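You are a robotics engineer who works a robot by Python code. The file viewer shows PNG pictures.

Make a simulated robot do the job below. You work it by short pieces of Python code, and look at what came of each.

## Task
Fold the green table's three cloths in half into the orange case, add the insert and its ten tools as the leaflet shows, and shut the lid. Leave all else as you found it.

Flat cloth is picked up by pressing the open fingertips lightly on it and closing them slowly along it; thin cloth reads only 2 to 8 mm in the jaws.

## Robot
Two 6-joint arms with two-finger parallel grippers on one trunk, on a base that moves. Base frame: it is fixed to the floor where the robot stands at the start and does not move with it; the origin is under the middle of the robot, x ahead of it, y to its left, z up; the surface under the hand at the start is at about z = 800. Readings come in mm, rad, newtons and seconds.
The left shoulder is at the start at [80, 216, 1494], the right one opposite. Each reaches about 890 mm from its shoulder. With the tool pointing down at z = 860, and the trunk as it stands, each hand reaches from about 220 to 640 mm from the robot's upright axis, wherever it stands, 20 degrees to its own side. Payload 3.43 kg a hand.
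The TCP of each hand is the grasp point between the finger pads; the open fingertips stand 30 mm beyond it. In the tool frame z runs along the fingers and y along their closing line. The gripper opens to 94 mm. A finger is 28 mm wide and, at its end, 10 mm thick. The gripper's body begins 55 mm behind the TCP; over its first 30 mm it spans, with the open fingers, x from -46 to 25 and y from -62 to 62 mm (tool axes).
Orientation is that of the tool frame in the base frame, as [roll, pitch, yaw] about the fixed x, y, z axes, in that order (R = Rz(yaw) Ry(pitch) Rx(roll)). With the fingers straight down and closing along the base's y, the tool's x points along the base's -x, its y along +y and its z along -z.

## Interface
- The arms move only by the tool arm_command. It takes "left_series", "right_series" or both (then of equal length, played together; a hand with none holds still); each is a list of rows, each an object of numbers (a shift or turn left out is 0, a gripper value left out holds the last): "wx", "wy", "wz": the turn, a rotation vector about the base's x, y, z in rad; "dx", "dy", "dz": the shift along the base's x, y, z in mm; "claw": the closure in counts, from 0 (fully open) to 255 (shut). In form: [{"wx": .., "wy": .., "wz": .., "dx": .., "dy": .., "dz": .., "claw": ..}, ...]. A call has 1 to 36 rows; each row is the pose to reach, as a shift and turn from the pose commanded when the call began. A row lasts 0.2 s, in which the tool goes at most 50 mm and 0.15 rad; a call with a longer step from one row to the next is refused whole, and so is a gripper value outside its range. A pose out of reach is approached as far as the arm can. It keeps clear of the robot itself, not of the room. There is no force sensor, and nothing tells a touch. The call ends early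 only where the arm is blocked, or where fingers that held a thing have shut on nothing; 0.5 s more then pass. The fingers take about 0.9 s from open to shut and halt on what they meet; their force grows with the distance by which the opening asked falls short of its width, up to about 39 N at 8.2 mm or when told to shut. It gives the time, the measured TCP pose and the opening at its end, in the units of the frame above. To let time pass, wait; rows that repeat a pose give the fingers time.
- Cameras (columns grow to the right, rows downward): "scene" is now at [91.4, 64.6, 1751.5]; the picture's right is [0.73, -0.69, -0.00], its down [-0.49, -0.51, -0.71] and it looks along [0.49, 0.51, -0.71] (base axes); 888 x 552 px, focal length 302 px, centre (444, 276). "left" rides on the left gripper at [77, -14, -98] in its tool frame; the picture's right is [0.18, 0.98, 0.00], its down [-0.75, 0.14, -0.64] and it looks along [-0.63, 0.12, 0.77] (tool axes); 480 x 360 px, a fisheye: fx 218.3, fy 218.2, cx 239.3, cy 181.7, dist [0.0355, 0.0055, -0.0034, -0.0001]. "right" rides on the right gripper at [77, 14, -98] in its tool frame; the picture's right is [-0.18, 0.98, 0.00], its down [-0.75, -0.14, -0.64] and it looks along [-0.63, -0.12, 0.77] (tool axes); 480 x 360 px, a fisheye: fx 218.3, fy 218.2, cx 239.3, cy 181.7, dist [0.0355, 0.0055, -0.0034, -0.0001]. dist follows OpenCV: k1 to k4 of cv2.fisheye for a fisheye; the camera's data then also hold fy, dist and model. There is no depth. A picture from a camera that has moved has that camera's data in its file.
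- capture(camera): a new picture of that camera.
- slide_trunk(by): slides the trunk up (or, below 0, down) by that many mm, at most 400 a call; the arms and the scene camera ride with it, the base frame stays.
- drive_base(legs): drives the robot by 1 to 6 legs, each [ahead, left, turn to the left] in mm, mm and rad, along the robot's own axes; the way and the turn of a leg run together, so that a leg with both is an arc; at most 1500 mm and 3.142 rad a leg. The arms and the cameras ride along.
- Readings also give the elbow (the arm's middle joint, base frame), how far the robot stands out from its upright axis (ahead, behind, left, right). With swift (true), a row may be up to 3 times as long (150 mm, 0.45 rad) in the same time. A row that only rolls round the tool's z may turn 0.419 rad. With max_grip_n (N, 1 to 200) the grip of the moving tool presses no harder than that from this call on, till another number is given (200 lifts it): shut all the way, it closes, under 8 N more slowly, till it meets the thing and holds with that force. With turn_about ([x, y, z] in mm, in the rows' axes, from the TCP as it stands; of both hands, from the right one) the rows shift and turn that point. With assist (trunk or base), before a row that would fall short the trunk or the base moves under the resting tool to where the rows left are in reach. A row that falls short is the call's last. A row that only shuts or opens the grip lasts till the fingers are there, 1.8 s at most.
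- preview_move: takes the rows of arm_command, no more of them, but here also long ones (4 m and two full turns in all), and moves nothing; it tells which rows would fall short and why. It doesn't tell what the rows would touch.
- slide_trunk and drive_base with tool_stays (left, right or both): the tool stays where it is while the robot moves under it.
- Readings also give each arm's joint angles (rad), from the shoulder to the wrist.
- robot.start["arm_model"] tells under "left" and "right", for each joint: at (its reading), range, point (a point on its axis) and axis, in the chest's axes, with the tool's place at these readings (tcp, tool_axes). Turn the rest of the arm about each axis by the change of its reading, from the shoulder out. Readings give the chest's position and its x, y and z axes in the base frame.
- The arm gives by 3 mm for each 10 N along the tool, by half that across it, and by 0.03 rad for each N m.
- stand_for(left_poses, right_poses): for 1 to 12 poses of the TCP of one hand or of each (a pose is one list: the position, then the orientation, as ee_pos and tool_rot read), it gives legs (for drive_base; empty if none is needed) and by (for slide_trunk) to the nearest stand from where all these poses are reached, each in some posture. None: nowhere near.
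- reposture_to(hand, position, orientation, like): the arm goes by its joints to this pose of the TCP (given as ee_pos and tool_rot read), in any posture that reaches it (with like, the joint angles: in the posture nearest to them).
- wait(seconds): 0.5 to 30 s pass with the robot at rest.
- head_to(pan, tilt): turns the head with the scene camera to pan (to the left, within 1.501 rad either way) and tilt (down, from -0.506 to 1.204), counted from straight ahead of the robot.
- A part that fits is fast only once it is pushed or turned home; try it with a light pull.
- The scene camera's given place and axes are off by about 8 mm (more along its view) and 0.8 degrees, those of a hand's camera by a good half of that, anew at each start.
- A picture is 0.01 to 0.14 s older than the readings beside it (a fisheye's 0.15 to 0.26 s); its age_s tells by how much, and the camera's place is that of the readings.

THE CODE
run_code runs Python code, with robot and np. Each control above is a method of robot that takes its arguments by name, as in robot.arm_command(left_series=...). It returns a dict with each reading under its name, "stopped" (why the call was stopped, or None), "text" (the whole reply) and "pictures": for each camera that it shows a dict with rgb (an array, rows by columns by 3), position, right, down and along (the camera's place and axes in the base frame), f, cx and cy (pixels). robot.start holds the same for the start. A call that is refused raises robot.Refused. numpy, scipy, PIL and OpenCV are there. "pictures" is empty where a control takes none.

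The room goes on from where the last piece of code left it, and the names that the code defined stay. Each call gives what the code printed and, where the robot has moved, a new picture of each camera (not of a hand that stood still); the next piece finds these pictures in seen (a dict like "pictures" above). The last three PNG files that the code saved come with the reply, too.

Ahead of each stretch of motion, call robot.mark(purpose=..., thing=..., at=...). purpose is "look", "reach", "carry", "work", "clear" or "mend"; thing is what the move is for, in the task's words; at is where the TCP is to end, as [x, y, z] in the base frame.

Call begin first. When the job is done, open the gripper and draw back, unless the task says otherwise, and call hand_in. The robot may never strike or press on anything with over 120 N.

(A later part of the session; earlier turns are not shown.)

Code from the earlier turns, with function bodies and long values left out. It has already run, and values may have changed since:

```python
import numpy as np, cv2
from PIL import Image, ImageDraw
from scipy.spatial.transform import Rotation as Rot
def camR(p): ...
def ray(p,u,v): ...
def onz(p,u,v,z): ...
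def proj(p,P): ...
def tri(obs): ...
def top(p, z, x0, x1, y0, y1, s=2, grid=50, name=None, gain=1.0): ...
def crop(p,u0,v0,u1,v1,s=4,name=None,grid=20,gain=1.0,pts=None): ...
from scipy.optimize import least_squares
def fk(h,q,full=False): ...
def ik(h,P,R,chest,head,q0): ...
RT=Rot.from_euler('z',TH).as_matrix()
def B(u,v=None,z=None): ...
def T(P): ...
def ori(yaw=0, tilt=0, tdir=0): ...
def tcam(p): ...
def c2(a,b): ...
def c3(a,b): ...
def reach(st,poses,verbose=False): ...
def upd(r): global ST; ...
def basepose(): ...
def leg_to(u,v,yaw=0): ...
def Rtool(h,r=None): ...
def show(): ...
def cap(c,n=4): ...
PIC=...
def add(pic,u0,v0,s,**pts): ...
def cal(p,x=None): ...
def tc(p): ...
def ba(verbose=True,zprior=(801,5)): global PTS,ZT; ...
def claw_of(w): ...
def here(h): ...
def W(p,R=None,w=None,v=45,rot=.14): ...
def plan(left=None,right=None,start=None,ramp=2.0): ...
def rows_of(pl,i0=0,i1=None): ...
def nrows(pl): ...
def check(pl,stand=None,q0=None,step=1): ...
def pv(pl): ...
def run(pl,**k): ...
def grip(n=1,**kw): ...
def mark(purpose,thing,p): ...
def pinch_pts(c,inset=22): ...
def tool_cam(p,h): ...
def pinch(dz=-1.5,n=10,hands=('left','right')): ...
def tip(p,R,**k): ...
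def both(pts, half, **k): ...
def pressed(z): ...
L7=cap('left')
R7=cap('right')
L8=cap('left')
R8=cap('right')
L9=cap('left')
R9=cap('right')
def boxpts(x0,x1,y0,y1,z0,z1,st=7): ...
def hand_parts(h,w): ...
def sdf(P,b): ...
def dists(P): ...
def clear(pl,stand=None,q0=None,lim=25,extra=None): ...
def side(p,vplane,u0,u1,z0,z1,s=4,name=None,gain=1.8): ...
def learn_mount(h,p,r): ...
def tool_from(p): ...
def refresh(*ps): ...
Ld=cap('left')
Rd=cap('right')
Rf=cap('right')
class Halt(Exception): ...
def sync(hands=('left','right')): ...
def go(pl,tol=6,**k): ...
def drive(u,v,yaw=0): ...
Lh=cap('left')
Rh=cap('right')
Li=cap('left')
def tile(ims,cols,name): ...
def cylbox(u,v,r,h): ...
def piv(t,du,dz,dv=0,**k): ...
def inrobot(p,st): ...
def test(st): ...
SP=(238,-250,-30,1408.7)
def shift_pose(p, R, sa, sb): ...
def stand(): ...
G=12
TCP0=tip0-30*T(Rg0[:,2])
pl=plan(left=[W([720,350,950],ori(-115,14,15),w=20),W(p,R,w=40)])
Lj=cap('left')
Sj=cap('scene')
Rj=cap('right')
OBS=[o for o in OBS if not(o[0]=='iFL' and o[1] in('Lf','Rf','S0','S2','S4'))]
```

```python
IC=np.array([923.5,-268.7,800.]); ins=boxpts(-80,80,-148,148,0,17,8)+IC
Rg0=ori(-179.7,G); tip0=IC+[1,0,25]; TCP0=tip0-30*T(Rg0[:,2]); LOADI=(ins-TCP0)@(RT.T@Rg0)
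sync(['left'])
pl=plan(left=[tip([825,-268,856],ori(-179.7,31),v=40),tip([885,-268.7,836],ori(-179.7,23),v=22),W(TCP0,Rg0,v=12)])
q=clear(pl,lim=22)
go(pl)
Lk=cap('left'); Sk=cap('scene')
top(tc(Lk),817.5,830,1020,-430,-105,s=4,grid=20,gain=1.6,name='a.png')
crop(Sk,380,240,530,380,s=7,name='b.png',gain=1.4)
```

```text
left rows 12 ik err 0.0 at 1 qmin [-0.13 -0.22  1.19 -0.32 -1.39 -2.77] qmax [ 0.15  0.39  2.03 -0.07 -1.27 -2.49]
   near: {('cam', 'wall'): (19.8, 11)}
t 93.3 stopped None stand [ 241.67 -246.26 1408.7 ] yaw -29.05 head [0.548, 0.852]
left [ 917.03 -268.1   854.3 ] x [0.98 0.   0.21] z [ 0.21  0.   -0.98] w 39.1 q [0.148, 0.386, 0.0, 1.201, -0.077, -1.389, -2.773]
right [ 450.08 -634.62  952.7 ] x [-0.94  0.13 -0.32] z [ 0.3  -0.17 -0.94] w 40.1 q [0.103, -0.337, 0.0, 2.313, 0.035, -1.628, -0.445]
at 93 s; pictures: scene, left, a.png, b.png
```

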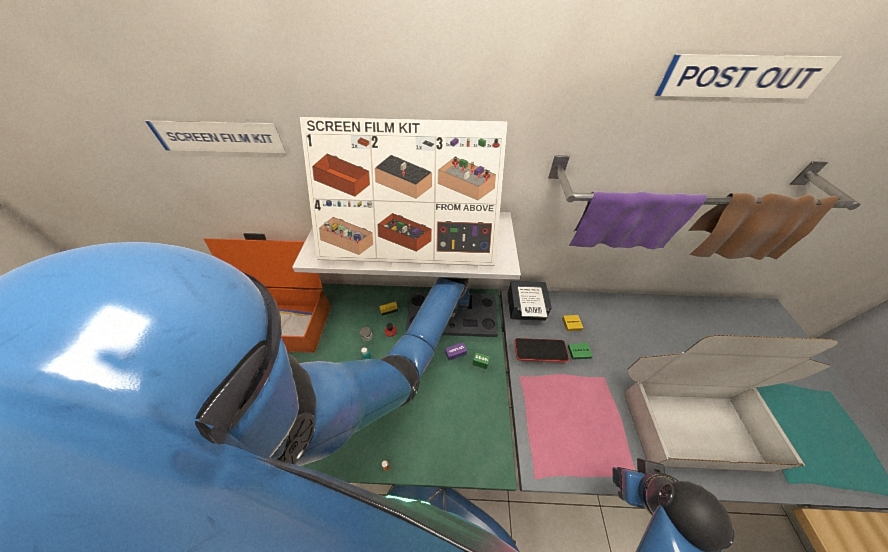

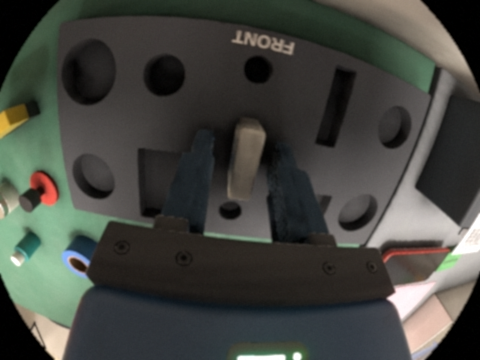

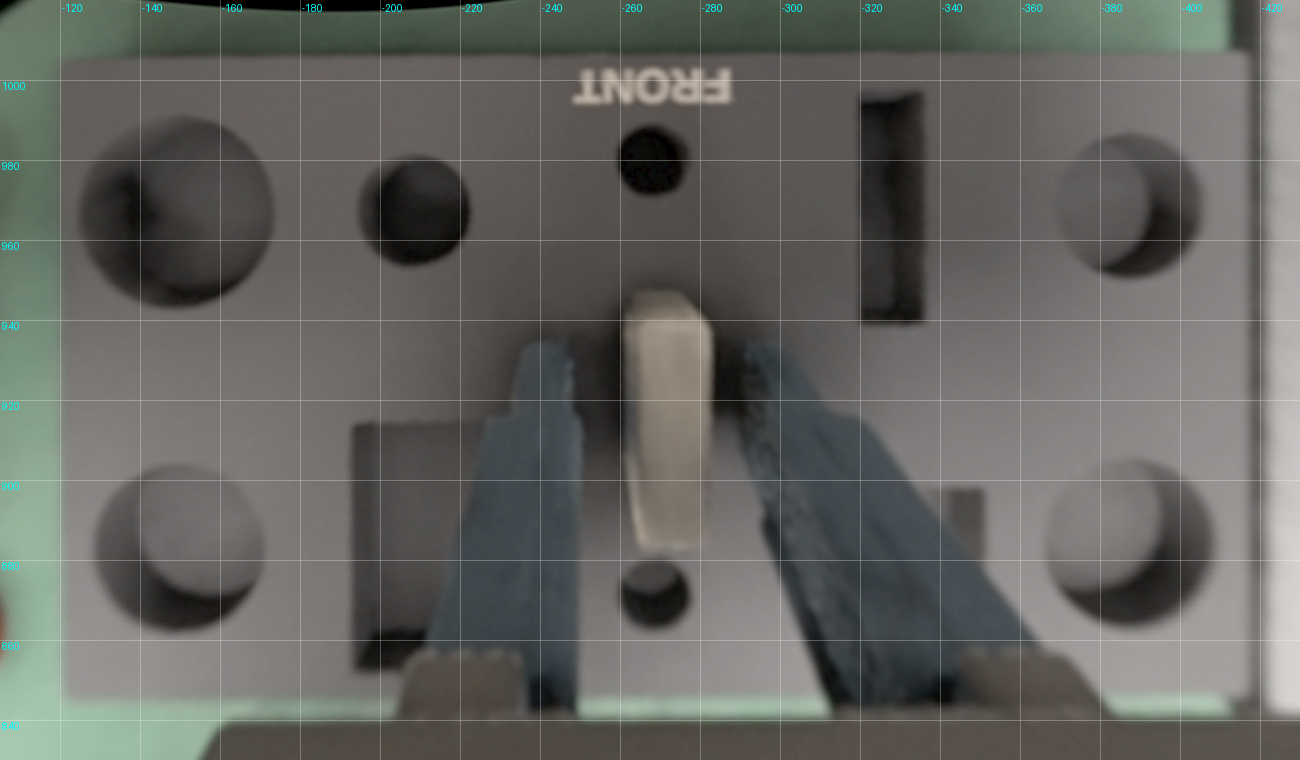

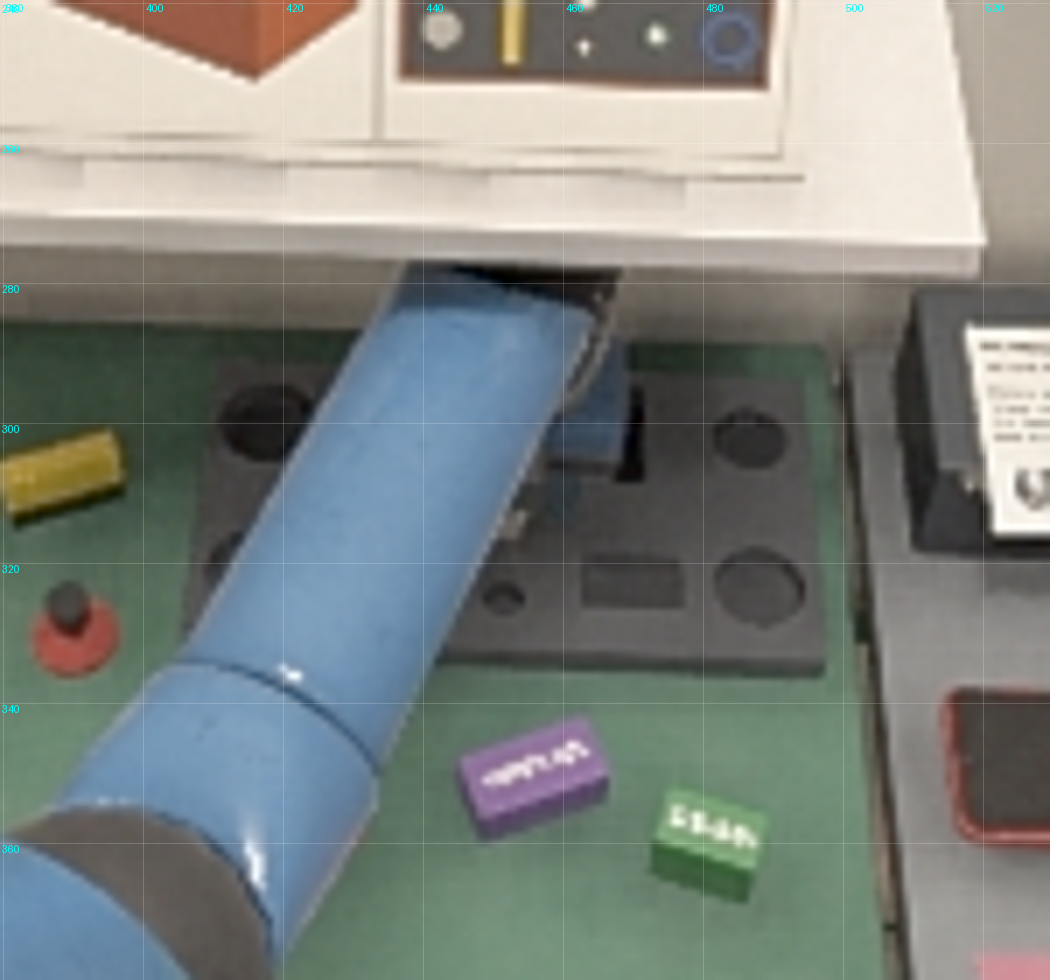

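```python
src10='''
from scipy.ndimage import map_coordinates, gaussian_filter
def circ(cx,cy,z,r,n=36):
    a=np.linspace(0,2*np.pi,n,endpoint=False)
    return np.c_[cx+r*np.cos(a),cy+r*np.sin(a),np.full(n,z)],np.c_[-np.sin(a),np.cos(a),np.zeros(n)]
def seg(a,b,st=4,m=1.5):
    a=np.array(a,float);b=np.array(b,float);L=np.linalg.norm(b-a);n=max(3,int(L/st)); t=np.linspace(m/L,1-m/L,n)
    return a+np.outer(t,b-a),np.tile((b-a)/L,(n,1))
def rect(cx,cy,z,a,b,st=4):
    c=[(cx-a,cy-b,z),(cx+a,cy-b,z),(cx+a,cy+b,z),(cx-a,cy+b,z)]
    return cat([seg(c[i],c[(i+1)%4],st) for i in range(4)])
def cat(l): return np.vstack([x[0] for x in l]),np.vstack([x[1] for x in l])
def handmask(p,w):
    h=p['cam']; P,R=tool_from(p); q=cal(p); m=np.zeros(p['rgb'].shape[:2],np.uint8)
    for s in (1,-1):
        for b in (boxpts(-13,13,w/2,w/2+10,8,31,6),boxpts(-16,16,w/2,w/2+15,-60,10,8)):
            uv=proj(q,P+(b*[1,s,1])@R.T); cv2.fillConvexPoly(m,cv2.convexHull(uv.astype(np.int32)),1)
    poly=[(0,300),(82,270),(105,218),(200,230),(380,243),(400,290),(480,330),(480,360),(0,360)] if h=='left' else [(0,330),(68,290),(86,238),(280,226),(376,209),(403,265),(480,300),(480,360),(0,360)]
    cv2.fillPoly(m,[np.array(poly,np.int32)],1)
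    yy,xx=np.mgrid[:360,:480]; m[np.hypot(xx-p['cx'],yy-p['cy'])>248]=1
    return cv2.dilate(m,np.ones((5,5),np.uint8))
def find_edges(q,P,Tn,rad,mask=None,thr=2.0):
    im=q.get('sm')
    if im is None: im=q['sm']=np.stack([gaussian_filter(q['rgb'][...,c].astype(float),.6) for c in range(3)])
    uv=proj(q,P); t=proj(q,P+Tn*.5)-uv; t/=np.linalg.norm(t,axis=1)[:,None]+1e-9; n=np.c_[-t[:,1],t[:,0]]
    s=np.arange(-rad-1,rad+1.01,.25); G=0
    X=uv[:,None,None,:]+s[None,:,None,None]*n[:,None,None,:]+np.array([-1,0,1.])[None,None,:,None]*t[:,None,None,:]
    pr=np.stack([map_coordinates(im[c],[X[...,1],X[...,0]],order=1,mode='nearest').mean(2) for c in range(3)])
    g=np.linalg.norm(pr[:,:,4:]-pr[:,:,:-4],axis=0)/np.sqrt(3); ss=s[2:-2]
    g=gaussian_filter(g,(0,1.2)); loc=np.zeros_like(g,bool); loc[:,1:-1]=(g[:,1:-1]>=g[:,2:])&(g[:,1:-1]>=g[:,:-2])
    sc=np.where(loc,g*np.exp(-.5*(ss/(rad*.8))**2),0); k=np.clip(sc.argmax(1),1,len(ss)-2); i=np.arange(len(P))
    a,b,c=g[i,k-1],g[i,k],g[i,k+1]; off=ss[k]+.25*np.clip(.5*(a-c)/np.minimum(a-2*b+c,-1e-9),-1,1)
    H,Wd=q['rgb'].shape[:2]; ok=(sc.max(1)>0)&(b>thr)&(uv[:,0]>3)&(uv[:,0]<Wd-4)&(uv[:,1]>3)&(uv[:,1]<H-4)
    if mask is not None: ok&=mask[np.clip(uv[:,1],0,H-1).astype(int),np.clip(uv[:,0],0,Wd-1).astype(int)]==0
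    return uv+off[:,None]*n,n,ok
def fit(model,x0,views,sig,rads=(4,2.5,1.5,1.5),thr=2.0,draw=None,box=None,s=4):
    # model(x,view index)->(points,tangents) in the table frame; views: (camera, mask); sig: prior widths
    x=np.array(x0,float); sig=np.array(sig,float); x0=x.copy()
    for rad in rads:
        M=[find_edges(q,*model(x,j),rad,m,thr) for j,(q,m) in enumerate(views)]
        def f(y,raw=False):
            r=[(((proj(q,model(y,j)[0])-M[j][0])*M[j][1]).sum(1))[M[j][2]] for j,(q,m) in enumerate(views)]
            return r if raw else np.r_[np.concatenate(r)/.4,(y-x0)/sig]
        sol=least_squares(f,x,loss='cauchy',f_scale=1.5,x_scale=np.minimum(sig,1)); x=sol.x
    r=f(x,True); print('fit',x.round(2),'n',[len(a) for a in r],'med',[round(float(np.median(np.abs(a))),2) for a in r if len(a)])
    if draw:
        ims=[]
        for j,(q,m) in enumerate(views):
            uv=proj(q,model(x,j)[0]); H,Wd=q['rgb'].shape[:2]
            b=box or [int(max(0,uv[:,0].min()-15)),int(max(0,uv[:,1].min()-15)),int(min(Wd,uv[:,0].max()+15)),int(min(H,uv[:,1].max()+15))]
            I=crop(q,*b,s=s,grid=0,gain=1.5); D=ImageDraw.Draw(I)
            for (a,c),o in zip(uv,M[j][2]):
                a,c=(a-b[0]+.5)*s,(c-b[1]+.5)*s; D.ellipse([a-1,c-1,a+1,c+1],fill=(255,0,255) if o else (0,255,255))
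            ims.append(I)
        tile(ims,len(ims) if len(ims)<4 else 3,draw)
    return x
def place(PT,x):
    R=Rot.from_euler('xyz',x[3:6],degrees=True).as_matrix()
    return PT[0]@R.T+x[:3],PT[1]@R.T
def ins_model(a=80.5,b=148.5,row=42,vi=54.2,col=59.45,outline=True):
    l=[circ(row,2*col,0,21.2),circ(row,-2*col,0,21.2),circ(vi,0,0,9,20),circ(-vi,0,0,9,20),circ(-row,-2*col,0,24.2),circ(-row,-col,0,14,24),circ(-row,2*col,0,18.2),
       rect(row,-col,0,31,16),rect(row,col,0,14.2,23.2),rect(-row,col,0,28.8,8.2)]
    if outline: l.append(rect(0,0,0,a,b,6))
    return cat(l)
'''
open('h10.py','w').write(src10); exec(src10)
mark('reach','insert',TCP0)
grip(2,left=0,max_grip_n=30); show()
Ll=cap('left')
x=fit(lambda x,j:place(ins_model(*x[6:]),x),[925.9,-268.8,817.5,0,0,180.3,80.5,148.5,42,54.2,59.45],[(tc(Lk),handmask(Lk,39))],[3,3,.01,.01,.01,1,2,2,1,1,1],draw='a.png',s=3)
x2=fit(lambda x,j:place(ins_model(),x),x[:6],[(tc(Ll),handmask(Ll,15))],[3,3,3,2,2,2],draw='b.png',s=3)
```

```text
t 94.9 stopped None stand [ 241.85 -246.33 1408.7 ] yaw -29.06 head [0.548, 0.852]
left [ 917.41 -267.92  853.7 ] x [0.98 0.   0.21] z [ 0.21  0.   -0.98] w 18.0 q [0.148, 0.387, 0.0, 1.197, -0.077, -1.388, -2.773]
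right [ 450.17 -634.65  952.7 ] x [-0.94  0.13 -0.32] z [ 0.3  -0.17 -0.94] w 40.1 q [0.103, -0.337, 0.0, 2.313, 0.035, -1.628, -0.445]
Traceback (most recent call last):
  File "code54", line 71, in <module>
    x=fit(lambda x,j:place(ins_model(*x[6:]),x),[925.9,-268.8,817.5,0,0,180.3,80.5,148.5,42,54.2,59.45],[(tc(Lk),handmask(Lk,39))],[3,3,.01,.01,.01,1,2,2,1,1,1],draw='a.png',s=3)
ValueError: operands could not be broadcast together with shapes (474,2) (476,2)
at 95 s; pictures: scene, left
```

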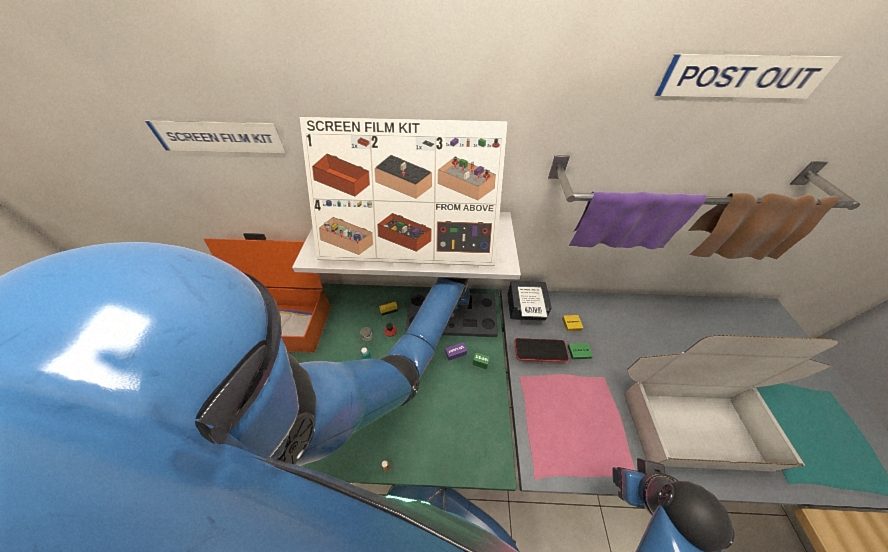

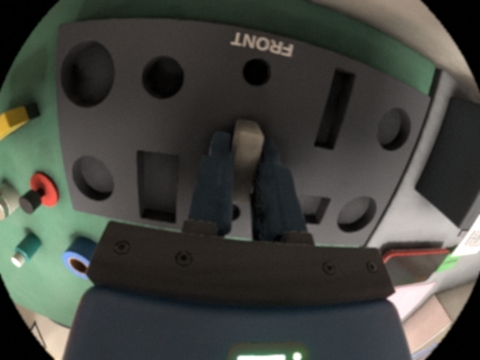

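```python
src10=src10.replace("def seg(a,b,st=4,m=1.5):","def seg(a,b,n=12,m=1.5):").replace(";n=max(3,int(L/st))","").replace("def rect(cx,cy,z,a,b,st=4):","def rect(cx,cy,z,a,b,st=10):").replace("rect(0,0,0,a,b,6)","rect(0,0,0,a,b,36)")
open('h10.py','w').write(src10); exec(src10)
x=fit(lambda x,j:place(ins_model(*x[6:]),x),[925.9,-268.8,817.5,0,0,180.3,80.5,148.5,42,54.2,59.45],[(tc(Lk),handmask(Lk,39))],[3,3,.01,.01,.01,1,2,2,1,1,1],draw='a.png',s=3)
x1=fit(lambda x,j:place(ins_model(),x),x[:6],[(tc(Lk),handmask(Lk,39))],[3,3,3,2,2,2])
x2=fit(lambda x,j:place(ins_model(),x),x[:6],[(tc(Ll),handmask(Ll,18))],[3,3,3,2,2,2],draw='b.png',s=3)
x3=fit(lambda x,j:place(ins_model(),x),x[:6],[(tc(Lj),handmask(Lj,39))],[3,3,3,.1,.1,2])
x3=fit(lambda x,j:place(ins_model(),x),x[:6],[(tc(Lj),handmask(Lj,39)),(tc(Lk),handmask(Lk,39)),(tc(Ld),handmask(Ld,50)),(tc(Rd),handmask(Rd,50)),(tc(Rf),handmask(Rf,2))],[3,3,3,.1,.1,2])
```

```text
fit [ 925.73 -268.34  817.5     0.      0.01  180.29   80.6   148.45   42.05   54.21   59.49] n [387] med [0.18]
fit [ 925.74 -268.32  817.57    0.01    0.15  180.29] n [388] med [0.16]
fit [ 924.51 -267.47  817.38    0.06    0.23  180.24] n [398] med [0.16]
fit [ 925.41 -268.    817.48    0.18    0.4   180.29] n [241] med [0.14]
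fit [ 925.5  -268.12  817.38    0.08    0.4   180.29] n [241, 389, 318, 296, 327] med [0.15, 0.23, 0.54, 0.33, 0.34]
at 95 s; pictures: a.png, b.png
```

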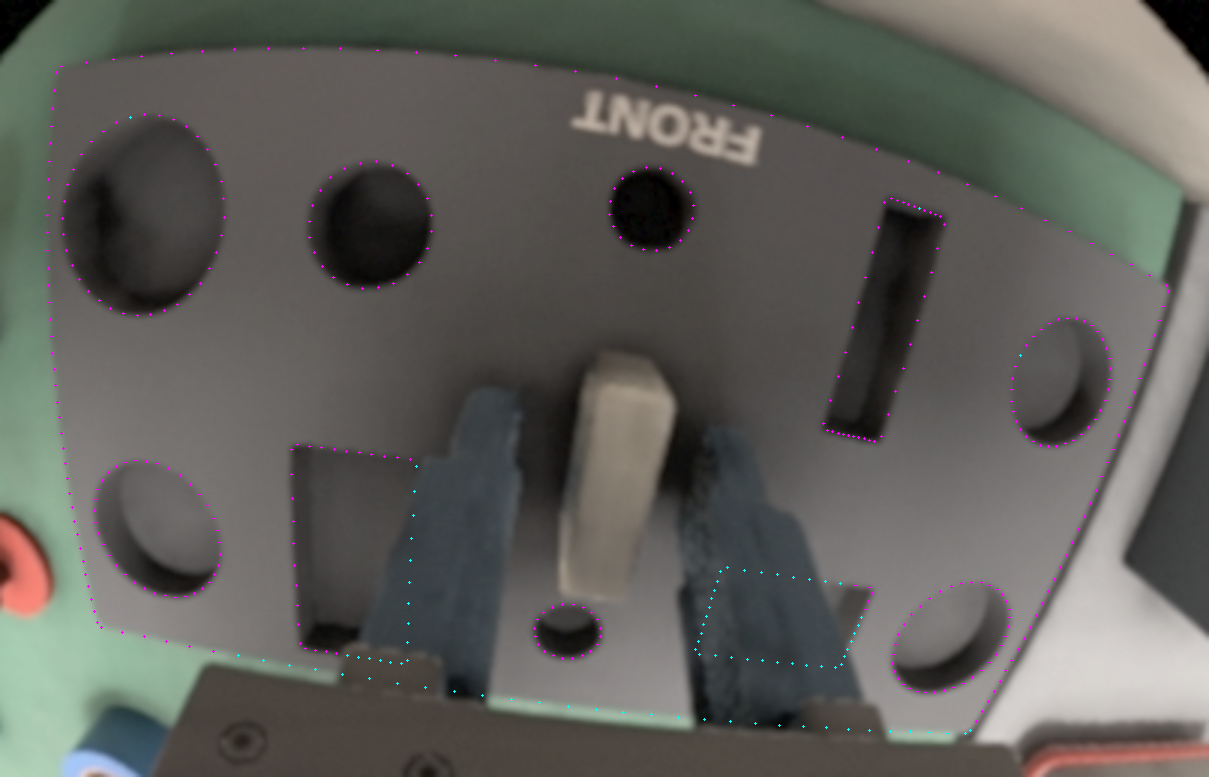

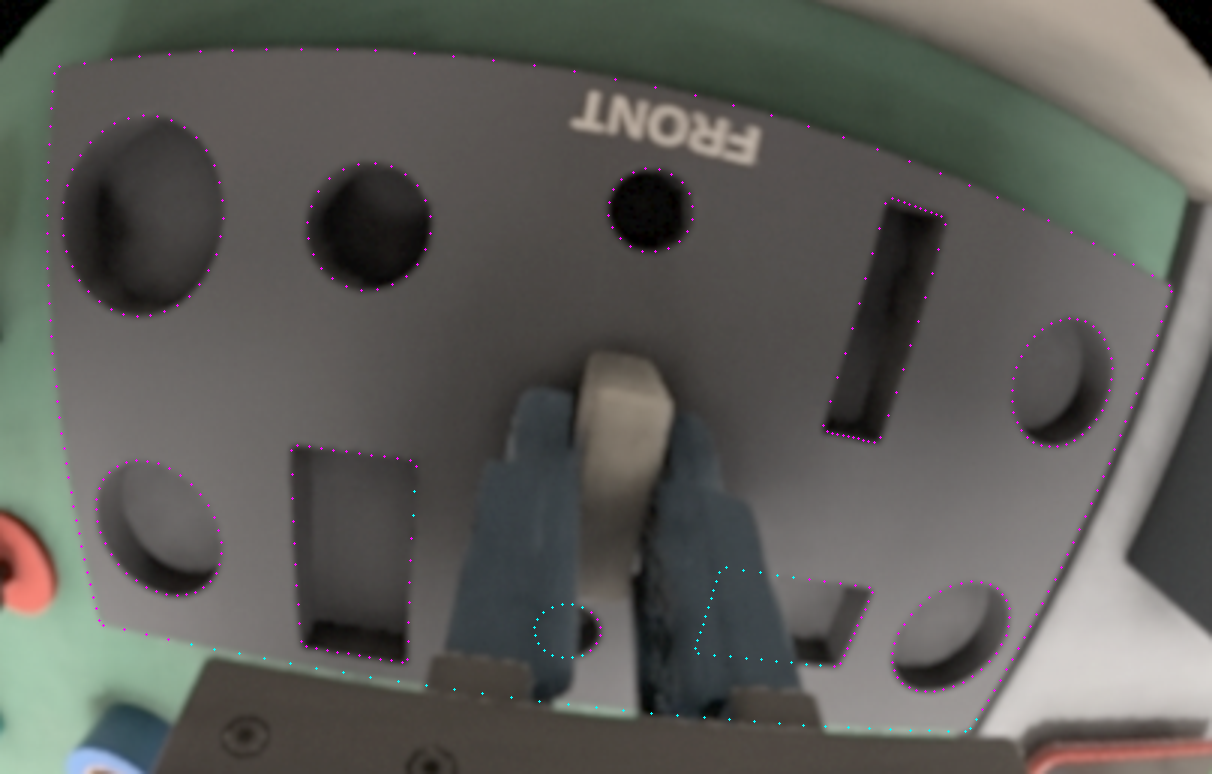

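```python
refresh(Ll); TCP0=here('left'); Rg0=Rtool('left')
IC=np.array([924.8,-267.8,800.]); ins=boxpts(-80.5,80.5,-148.5,148.5,0,17.5,8)+IC; LOADI=(ins-TCP0)@(RT.T@Rg0)
def piv(t,du,dz,dv=0,**k):
    e=np.array([844.5,-268,800.]); Q=Rot.from_rotvec([0,-np.radians(t),0]).as_matrix()
    return W(e+[du,dv,dz]+Q@(TCP0-e),RT@Q@RT.T@Rg0,**k)
pl=plan(left=[piv(3,0,6,v=10),piv(14,-9,10,v=15),piv(24,-19,19,v=20),piv(25,-36,54,v=22),piv(19,-150,70,v=35),W([665,-235,940],ori(-150,5)),W([630,-170,937],ori(-90,1))])
q=clear(pl,lim=24,extra={'left':LOADI})
print(robot.preview_move(**rows_of(pl))['text'])
```

```text
left rows 24 ik err 0.0 at 17 qmin [-0.16 -0.34  1.21 -0.32 -1.95 -2.77] qmax [ 0.17  0.38  2.3  -0.01 -1.2  -1.24]
   near: {('cam', 'shelf'): (8.8, 8), ('cam', 'wall'): (21.7, 0), ('wrist', 'shelf'): (14.9, 2), ('load', 'wall'): (22.5, 0), ('load', 'vial1'): (23.7, 23), ('load', 'purple'): (14.1, 5), ('load', 'table'): (2.5, 0), ('forearm', 'shelf'): (15.9, 2)}
every row is in reach
at 95 s; pictures: scene
```

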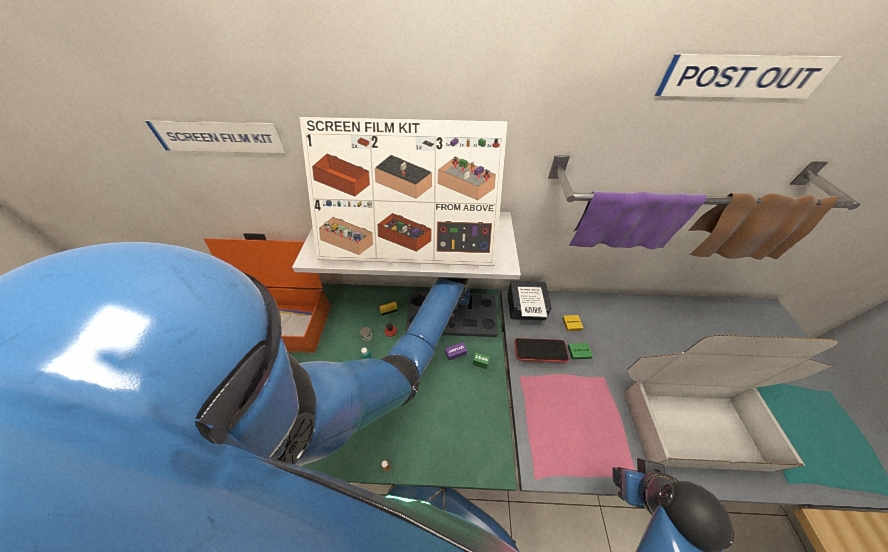

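```python
pl=plan(left=[piv(3,0,6,v=10),piv(14,-9,10,v=15),piv(23,-19,20,v=20),piv(23,-36,50,v=22),piv(17,-150,59,v=35),W([665,-235,940],ori(-150,5)),W([635,-170,939],ori(-90,1))])
q=clear(pl,lim=24,extra={'left':LOADI})
mark('carry','insert',[848,305,890])
go(pl)
```

```text
left rows 24 ik err 0.0 at 20 qmin [-0.14 -0.32  1.21 -0.3  -1.96 -2.77] qmax [ 0.18  0.38  2.3  -0.01 -1.22 -1.24]
   near: {('cam', 'shelf'): (21.4, 8), ('cam', 'wall'): (21.7, 0), ('wrist', 'shelf'): (14.9, 3), ('load', 'wall'): (22.5, 0), ('load', 'cup2'): (17.4, 7), ('load', 'vial2'): (17.6, 10), ('load', 'purple'): (14.3, 5), ('load', 'green'): (18.5, 7), ('load', 'table'): (2.5, 0), ('forearm', 'shelf'): (15.9, 3)}
t 100.2 stopped None stand [ 241.89 -246.23 1408.7 ] yaw -29.05 head [0.548, 0.852]
left [ 633.6  -168.59  939.7 ] x [-0.  1. -0.] z [ 0.02 -0.   -1.  ] w 18.0 q [0.183, -0.326, 0.0, 2.304, -0.005, -1.958, -1.244]
right [ 450.17 -634.65  952.7 ] x [-0.94  0.13 -0.32] z [ 0.3  -0.17 -0.94] w 40.1 q [0.103, -0.337, 0.0, 2.313, 0.035, -1.628, -0.445]
at 100 s; pictures: scene, left
```

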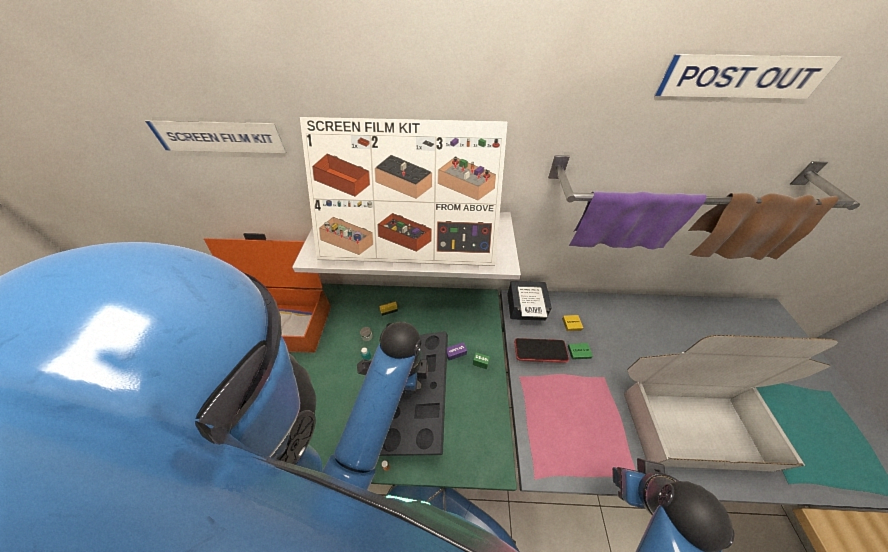

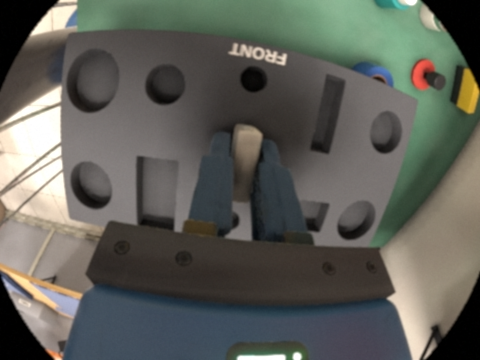

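```python
def ins_in_hand(p,guess,draw=None,rads=(10,6,4,2.5,1.5,1.5)):
    P,R=tool_from(p); P=T(P); R=RT.T@R
    t,Q=guess; x0=np.r_[P+R@t,Rot.from_matrix(R@Q).as_euler('xyz',degrees=True)]
    x=fit(lambda x,j:place(ins_model(),x),x0,[(tc(p),handmask(p,18))],[8,8,8,8,8,4],rads=rads,draw=draw,s=3)
    return x,(R.T@(x[:3]-P),R.T@Rot.from_euler('xyz',x[3:],degrees=True).as_matrix())
P,R=tool_from(Ll); P=T(P); R=RT.T@R
H0=(R.T@(x2[:3]-P),R.T@Rot.from_euler('xyz',x2[3:],degrees=True).as_matrix())
Lm=cap('left')
Q=Rot.from_rotvec([0,np.radians(7),0]).as_matrix()
for sg in (1,-1):
    Q=Rot.from_rotvec([0,sg*np.radians(7),0]).as_matrix(); c=np.array([0,0,10.])
    xm,Hm=ins_in_hand(Lm,(c+Q@(H0[0]-c),Q@H0[1]),draw='a.png' if sg>0 else 'b.png')
    print(H0[0],Hm[0],np.degrees(Rot.from_matrix(Hm[1]@H0[1].T).as_rotvec()))
```

```text
fit [ 631.39 -171.03  898.6     1.64  -10.74  -88.49] n [147] med [0.53]
[-1.89 -1.23 36.84] [-1.7  -3.78 41.13] [-0.4   1.25 -1.48]
fit [ 633.82 -176.16  901.83    1.14  -19.8   -90.02] n [381] med [0.19]
[-1.89 -1.23 36.84] [-6.84 -1.32 37.95] [ 0.11 -7.85 -0.02]
at 100 s; pictures: a.png, b.png
```

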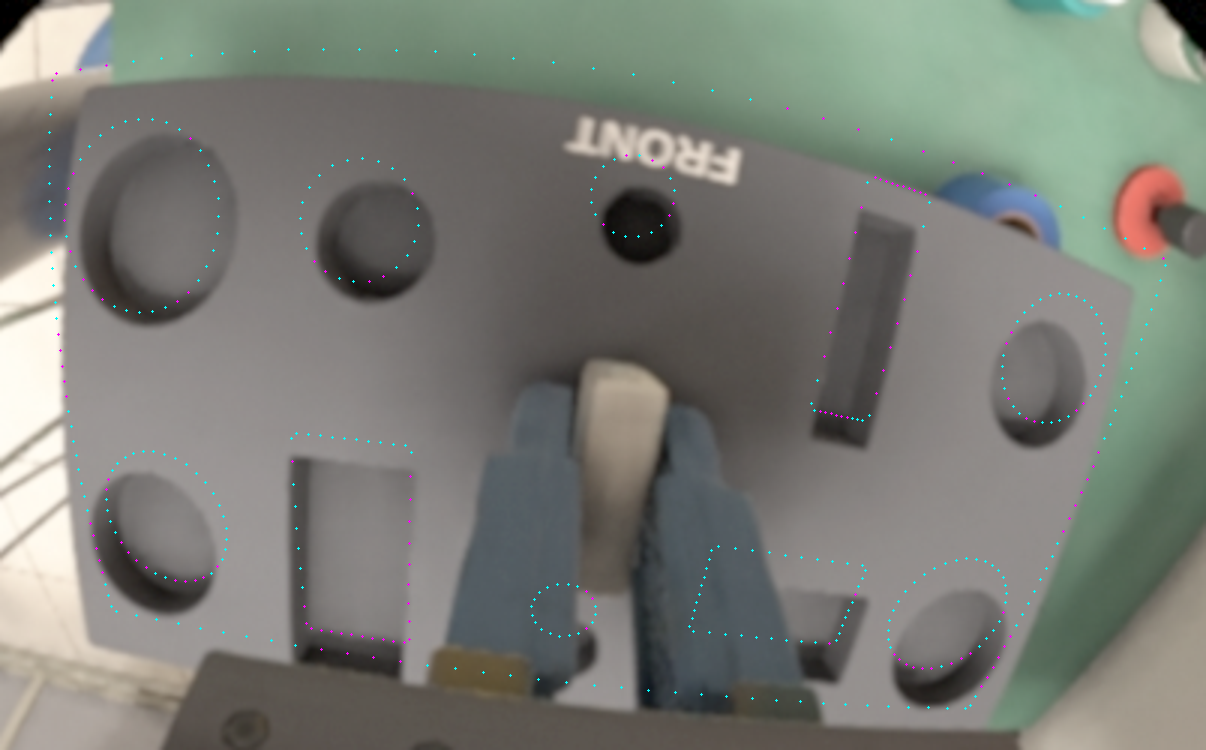

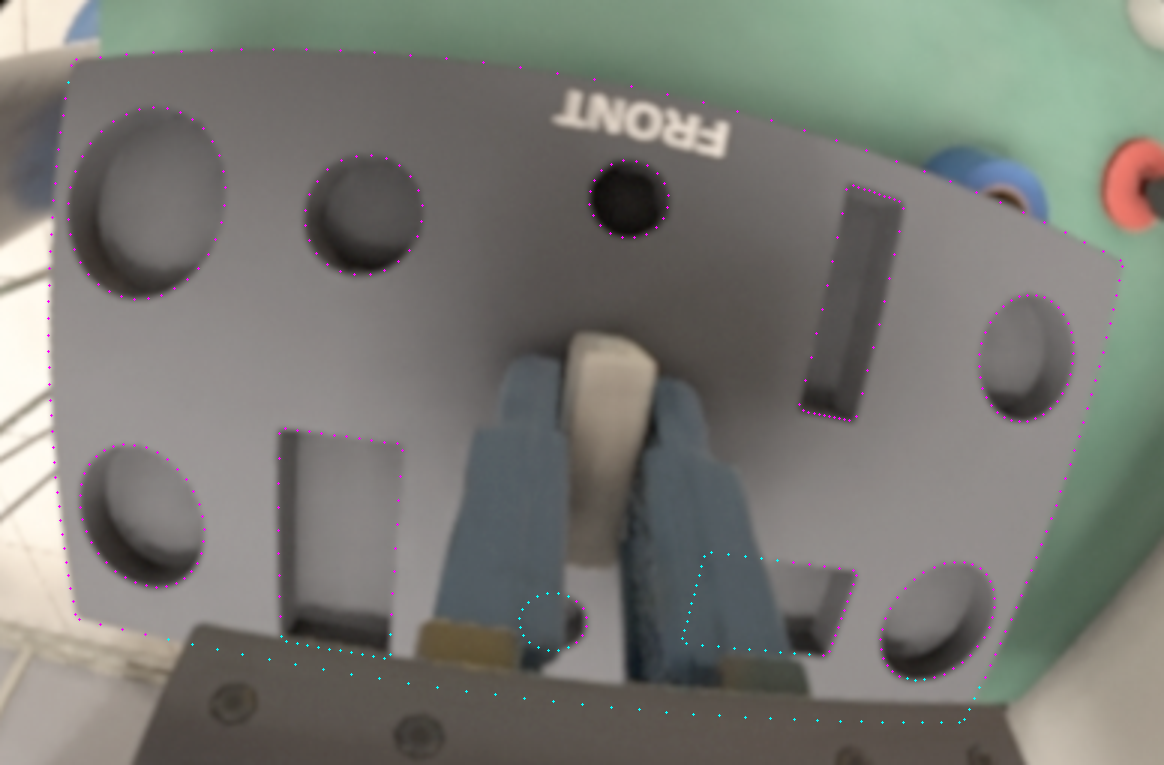

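```python
def rim_model(a=82,b=150.25,t=4,parts='FBLR',outer=True):
    l=[]
    for e in ([0,t] if outer else [0]):
        if 'F' in parts: l.append(seg((-a-e,-b,0),(-a-e,b,0),50,4))
        if 'B' in parts: l.append(seg((a+e,-b,0),(a+e,b,0),50,4))
        if 'L' in parts: l.append(seg((-a,b+e,0),(a,b+e,0),30,4))
        if 'R' in parts: l.append(seg((-a,-b-e,0),(a,-b-e,0),30,4))
    return cat(l)
V=[(L7,2,'FL'),(R7,2,'FR'),(L9,36,'FBL'),(R9,36,'FBR'),(Lh,36,'FBL'),(Rh,36,'FBR'),(Li,0,'FB'),(L8,2,'FL'),(R8,2,'FR')]
views=[(tc(p),handmask(p,w)) for p,w,_ in V]
xk=fit(lambda x,j:place(rim_model(*x[6:],parts=V[j][2]),x),[848,304.5,896.5,0,0,0,82,150.25,4],views,[2,2,2,.01,.01,.5,2,2,.5],rads=(1.5,1.2,1),thr=3,draw='a.png',box=[0,0,480,250],s=1)
for j in range(len(V)): fit(lambda x,_:place(rim_model(*xk[6:],parts=V[j][2]),x),xk[:6],[views[j]],[2,2,.01,.01,.01,.5],rads=(1.5,1),thr=3)
test((240,-70,-29.05,1408.7))
```

```text
fit [848.46 304.2  896.34  -0.01  -0.    -0.09  82.07 149.83   3.86] n [94, 115, 122, 121, 120, 120, 144, 35, 41] med [0.66, 0.4, 0.4, 0.35, 0.46, 0.28, 0.5, 0.27, 0.48]
fit [849.76 303.89 896.34  -0.01  -0.     0.37] n [109] med [0.16]
fit [847.46 304.14 896.34  -0.    -0.     0.24] n [116] med [0.27]
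fit [848.67 304.29 896.34  -0.01  -0.     0.22] n [125] med [0.21]
fit [847.62 304.39 896.35  -0.01  -0.01   0.13] n [120] med [0.16]
fit [849.3  304.4  896.34  -0.01   0.     0.22] n [122] med [0.22]
fit [847.78 304.42 896.35  -0.01  -0.01   0.11] n [120] med [0.17]
fit [848.86 304.24 896.35  -0.    -0.01   0.15] n [158] med [0.37]
fit [848.89 303.99 896.34  -0.01  -0.     0.09] n [49] med [0.28]
fit [847.37 303.93 896.34  -0.    -0.     0.25] n [54] med [0.11]
(240, -70, -29.05, 1408.7) [('tape', 955, np.float64(0.0), [0.77, 1.82, -2.01]), ('teal', 955, np.float64(0.0), [0.91, 1.75, -1.99]), ('vialF', 955, np.float64(0.0), [1.04, 1.69, -1.97])]
at 100 s; pictures: a.png
```

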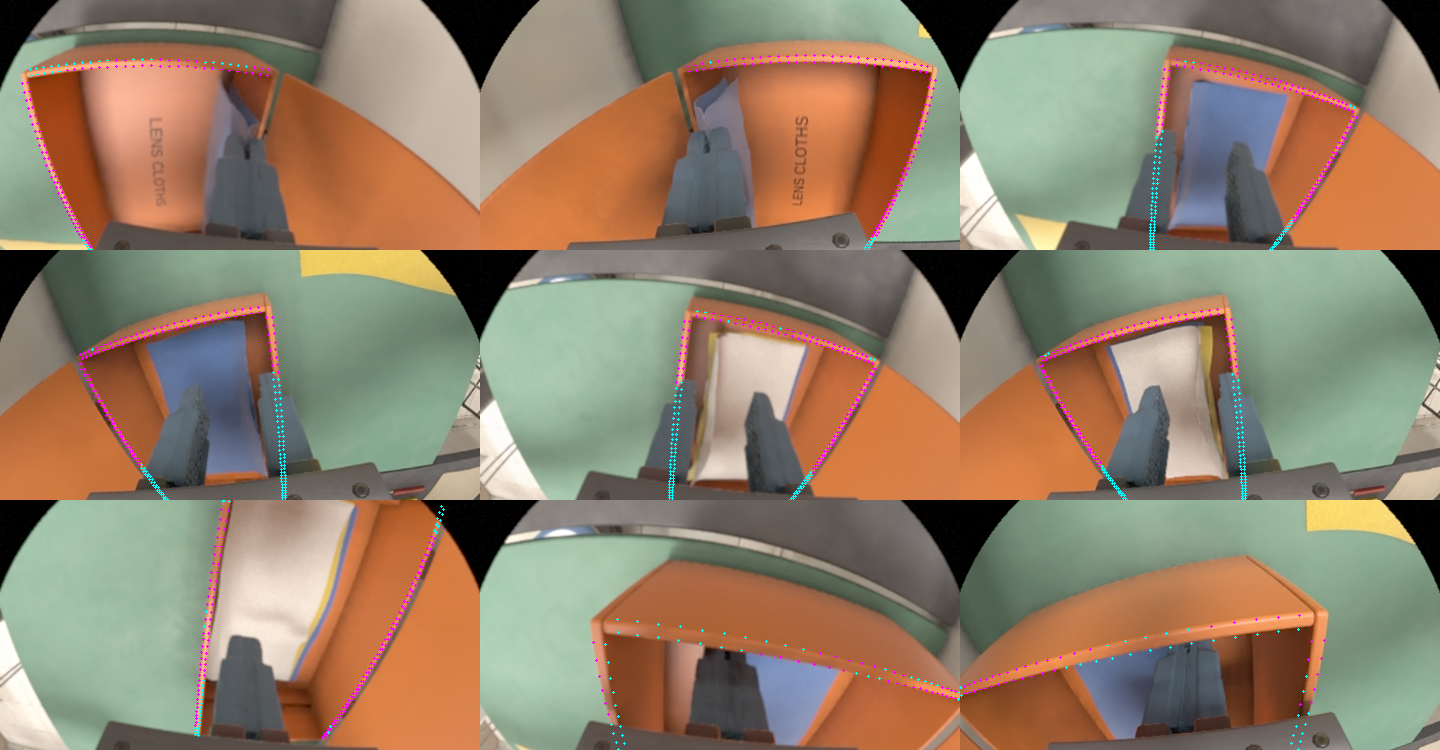

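```python
upd(robot.slide_trunk(by=36))
drive(240,-70,-29.05)
sync(['left']); show()
KC=np.array([848.3,304.2,837.]); KYAW=0.2
def ins_pose(c,pitch,yaw=KYAW,roll=0,H=None,**k):
    # c: centre of the insert's body; pitch>0: front edge low
    t,Q=H or Hm; Ri=Rot.from_euler('xyz',[roll,-pitch,yaw],degrees=True).as_matrix()
    R=Ri@Q.T; return W(np.array(c,float)+Ri@[0,0,8.75]-R@t,RT@R,**k)
def loadpts(H): return boxpts(-80.6,80.6,-148.5,148.5,-17.5,0,6)@H[1].T+H[0]
pl=plan(left=[ins_pose([645,130,925],20,-42),ins_pose([715,275,932],20,-5),ins_pose([800,304.2,943],19,KYAW,v=35),ins_pose([848.3,304.2,941],17,KYAW,v=25)])
q=clear(pl,extra={'left':loadpts(Hm)})
pl2=plan(left=[ins_pose([848.3,304.2,900],14),ins_pose([848.3,304.2,866],9),ins_pose([848.3,304.2,848],0)],start={'left':(pl['left']['p'][-1],pl['left']['R'][-1].as_matrix())})
q=clear(pl2,q0=q,extra={'left':loadpts(Hm)})
print(robot.preview_move(**rows_of(pl))['text'])
```

```text
t 103.6 stopped None stand [ 239.34  -65.1  1445.  ] yaw -29.04 head [0.548, 0.852]
left [631.06  11.69 974.9 ] x [-0.  1. -0.] z [ 0.02 -0.   -1.  ] w 18.0 q [0.182, -0.326, 0.0, 2.3, -0.005, -1.955, -1.244]
right [ 447.51 -454.12  989.1 ] x [-0.94  0.13 -0.32] z [ 0.3  -0.17 -0.94] w 40.1 q [0.103, -0.337, 0.0, 2.311, 0.035, -1.627, -0.447]
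t 103.6 stopped None stand [ 239.34  -65.1  1445.  ] yaw -29.04 head [0.548, 0.852]
left [631.78  11.   974.91] x [-0.  1. -0.] z [ 0.02 -0.   -1.  ] w 18.0 q [0.182, -0.326, 0.0, 2.3, -0.005, -1.955, -1.244]
right [ 447.51 -454.12  989.1 ] x [-0.94  0.13 -0.32] z [ 0.3  -0.17 -0.94] w 40.1 q [0.103, -0.337, 0.0, 2.311, 0.035, -1.627, -0.447]
left rows 18 ik err 0.0 at 8 qmin [ 0.2  -0.35  1.49 -0.02 -2.   -1.23] qmax [ 1.09  0.4   2.31  0.   -1.94 -0.47]
   near: {('load', 'front'): (3.7, 2), ('load', 'caseL'): (12.4, 17), ('load', 'caseR'): (3.7, 2), ('load', 'lid'): (17.8, 17)}
left rows 5 ik err 0.0 at 4 qmin [ 0.92  0.41  0.74 -0.14 -1.91 -0.47] qmax [ 0.97  0.66  1.45 -0.03 -1.71 -0.4 ]
   near: {('body', 'lid'): (0.1, 4), ('wrist', 'lid'): (10.1, 4), ('load', 'front'): (0.4, 2), ('load', 'back'): (0.5, 2), ('load', 'caseL'): (2.2, 2), ('load', 'caseR'): (0.7, 1), ('load', 'lid'): (6.9, 1), ('forearm', 'lid'): (11.2, 4)}
left hand would fall short: row 5, 6, 7, 8, 9, 10, 11, 12, 13, 14, 15, 16, 17, 18 (row 5: the arm would meet the robot's body; short by 18.0 mm and 0.122 rad; another posture of the arm reaches the last pose; with assist the robot looks for a place from which the rows are in reach)
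at 104 s; pictures: scene, right, left
```

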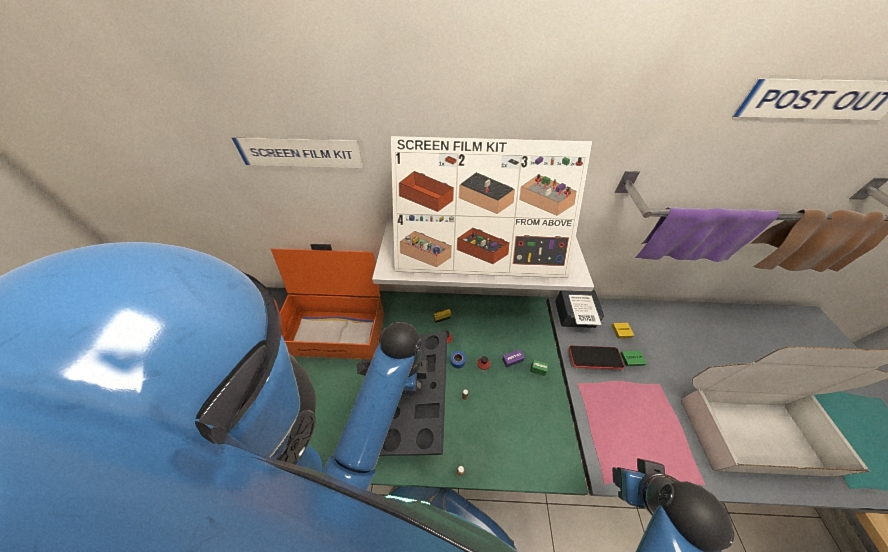

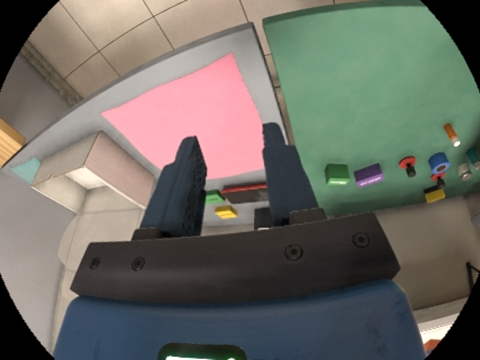

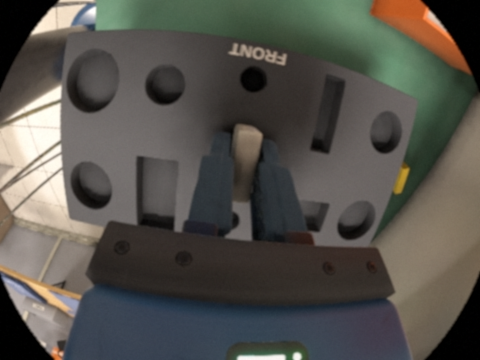

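```python
def toolside(ps,ph,axis,val,r0,r1,z0,z1,s=4):
    # view of a plane of the tool frame of the hand whose picture is ph, in picture ps
    P,R=tool_from(ph); q=cal(ps); a=np.arange(r0,r1,1/s); z=np.arange(z0,z1,1/s); Z,A=np.meshgrid(z,a,indexing='ij')
    X=np.stack([A,np.full_like(A,val),Z],-1) if axis=='y' else np.stack([np.full_like(A,val),A,Z],-1)
    uv=proj(q,P+X@R.T).astype(np.float32); im=cv2.remap(ps['rgb'],uv[...,0],uv[...,1],cv2.INTER_CUBIC); im=(255*(im/255.)**(1/1.5)).astype(np.uint8)
    I=Image.fromarray(im); D=ImageDraw.Draw(I,'RGBA')
    for k in range(int(np.ceil(z0/20)*20),z1,20): D.line([(0,(k-z0)*s),(I.width,(k-z0)*s)],fill=(255,255,255,60)); D.text((2,(k-z0)*s),str(k),fill=(0,255,255,255))
    for k in range(int(np.ceil(r0/20)*20),r1,20): D.line([((k-r0)*s,0),((k-r0)*s,I.height)],fill=(255,255,255,60)); D.text(((k-r0)*s,2),str(k),fill=(0,255,255,255))
    return I
Ri_=dict(Rj)
Rn=cap('right');Ln=cap('left');Sn=cap('scene')
print(T(cal(Rj)['position']),T(cal(Rn)['position']))
tile([toolside(Rj,Lj,'y',0,-110,130,-260,50,3),toolside(Rn,Ln,'x',0,-110,130,-260,50,3)],2,'a.png')
tile([crop(Sn,600,440,740,552,s=6,gain=1.5),crop(Rj,400,150,480,280,s=6,gain=1.5)],2,'b.png')
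```

```text
[ 355.81 -594.4  1014.98] [ 353.29 -413.5  1051.27]
at 104 s; pictures: a.png, b.png
```

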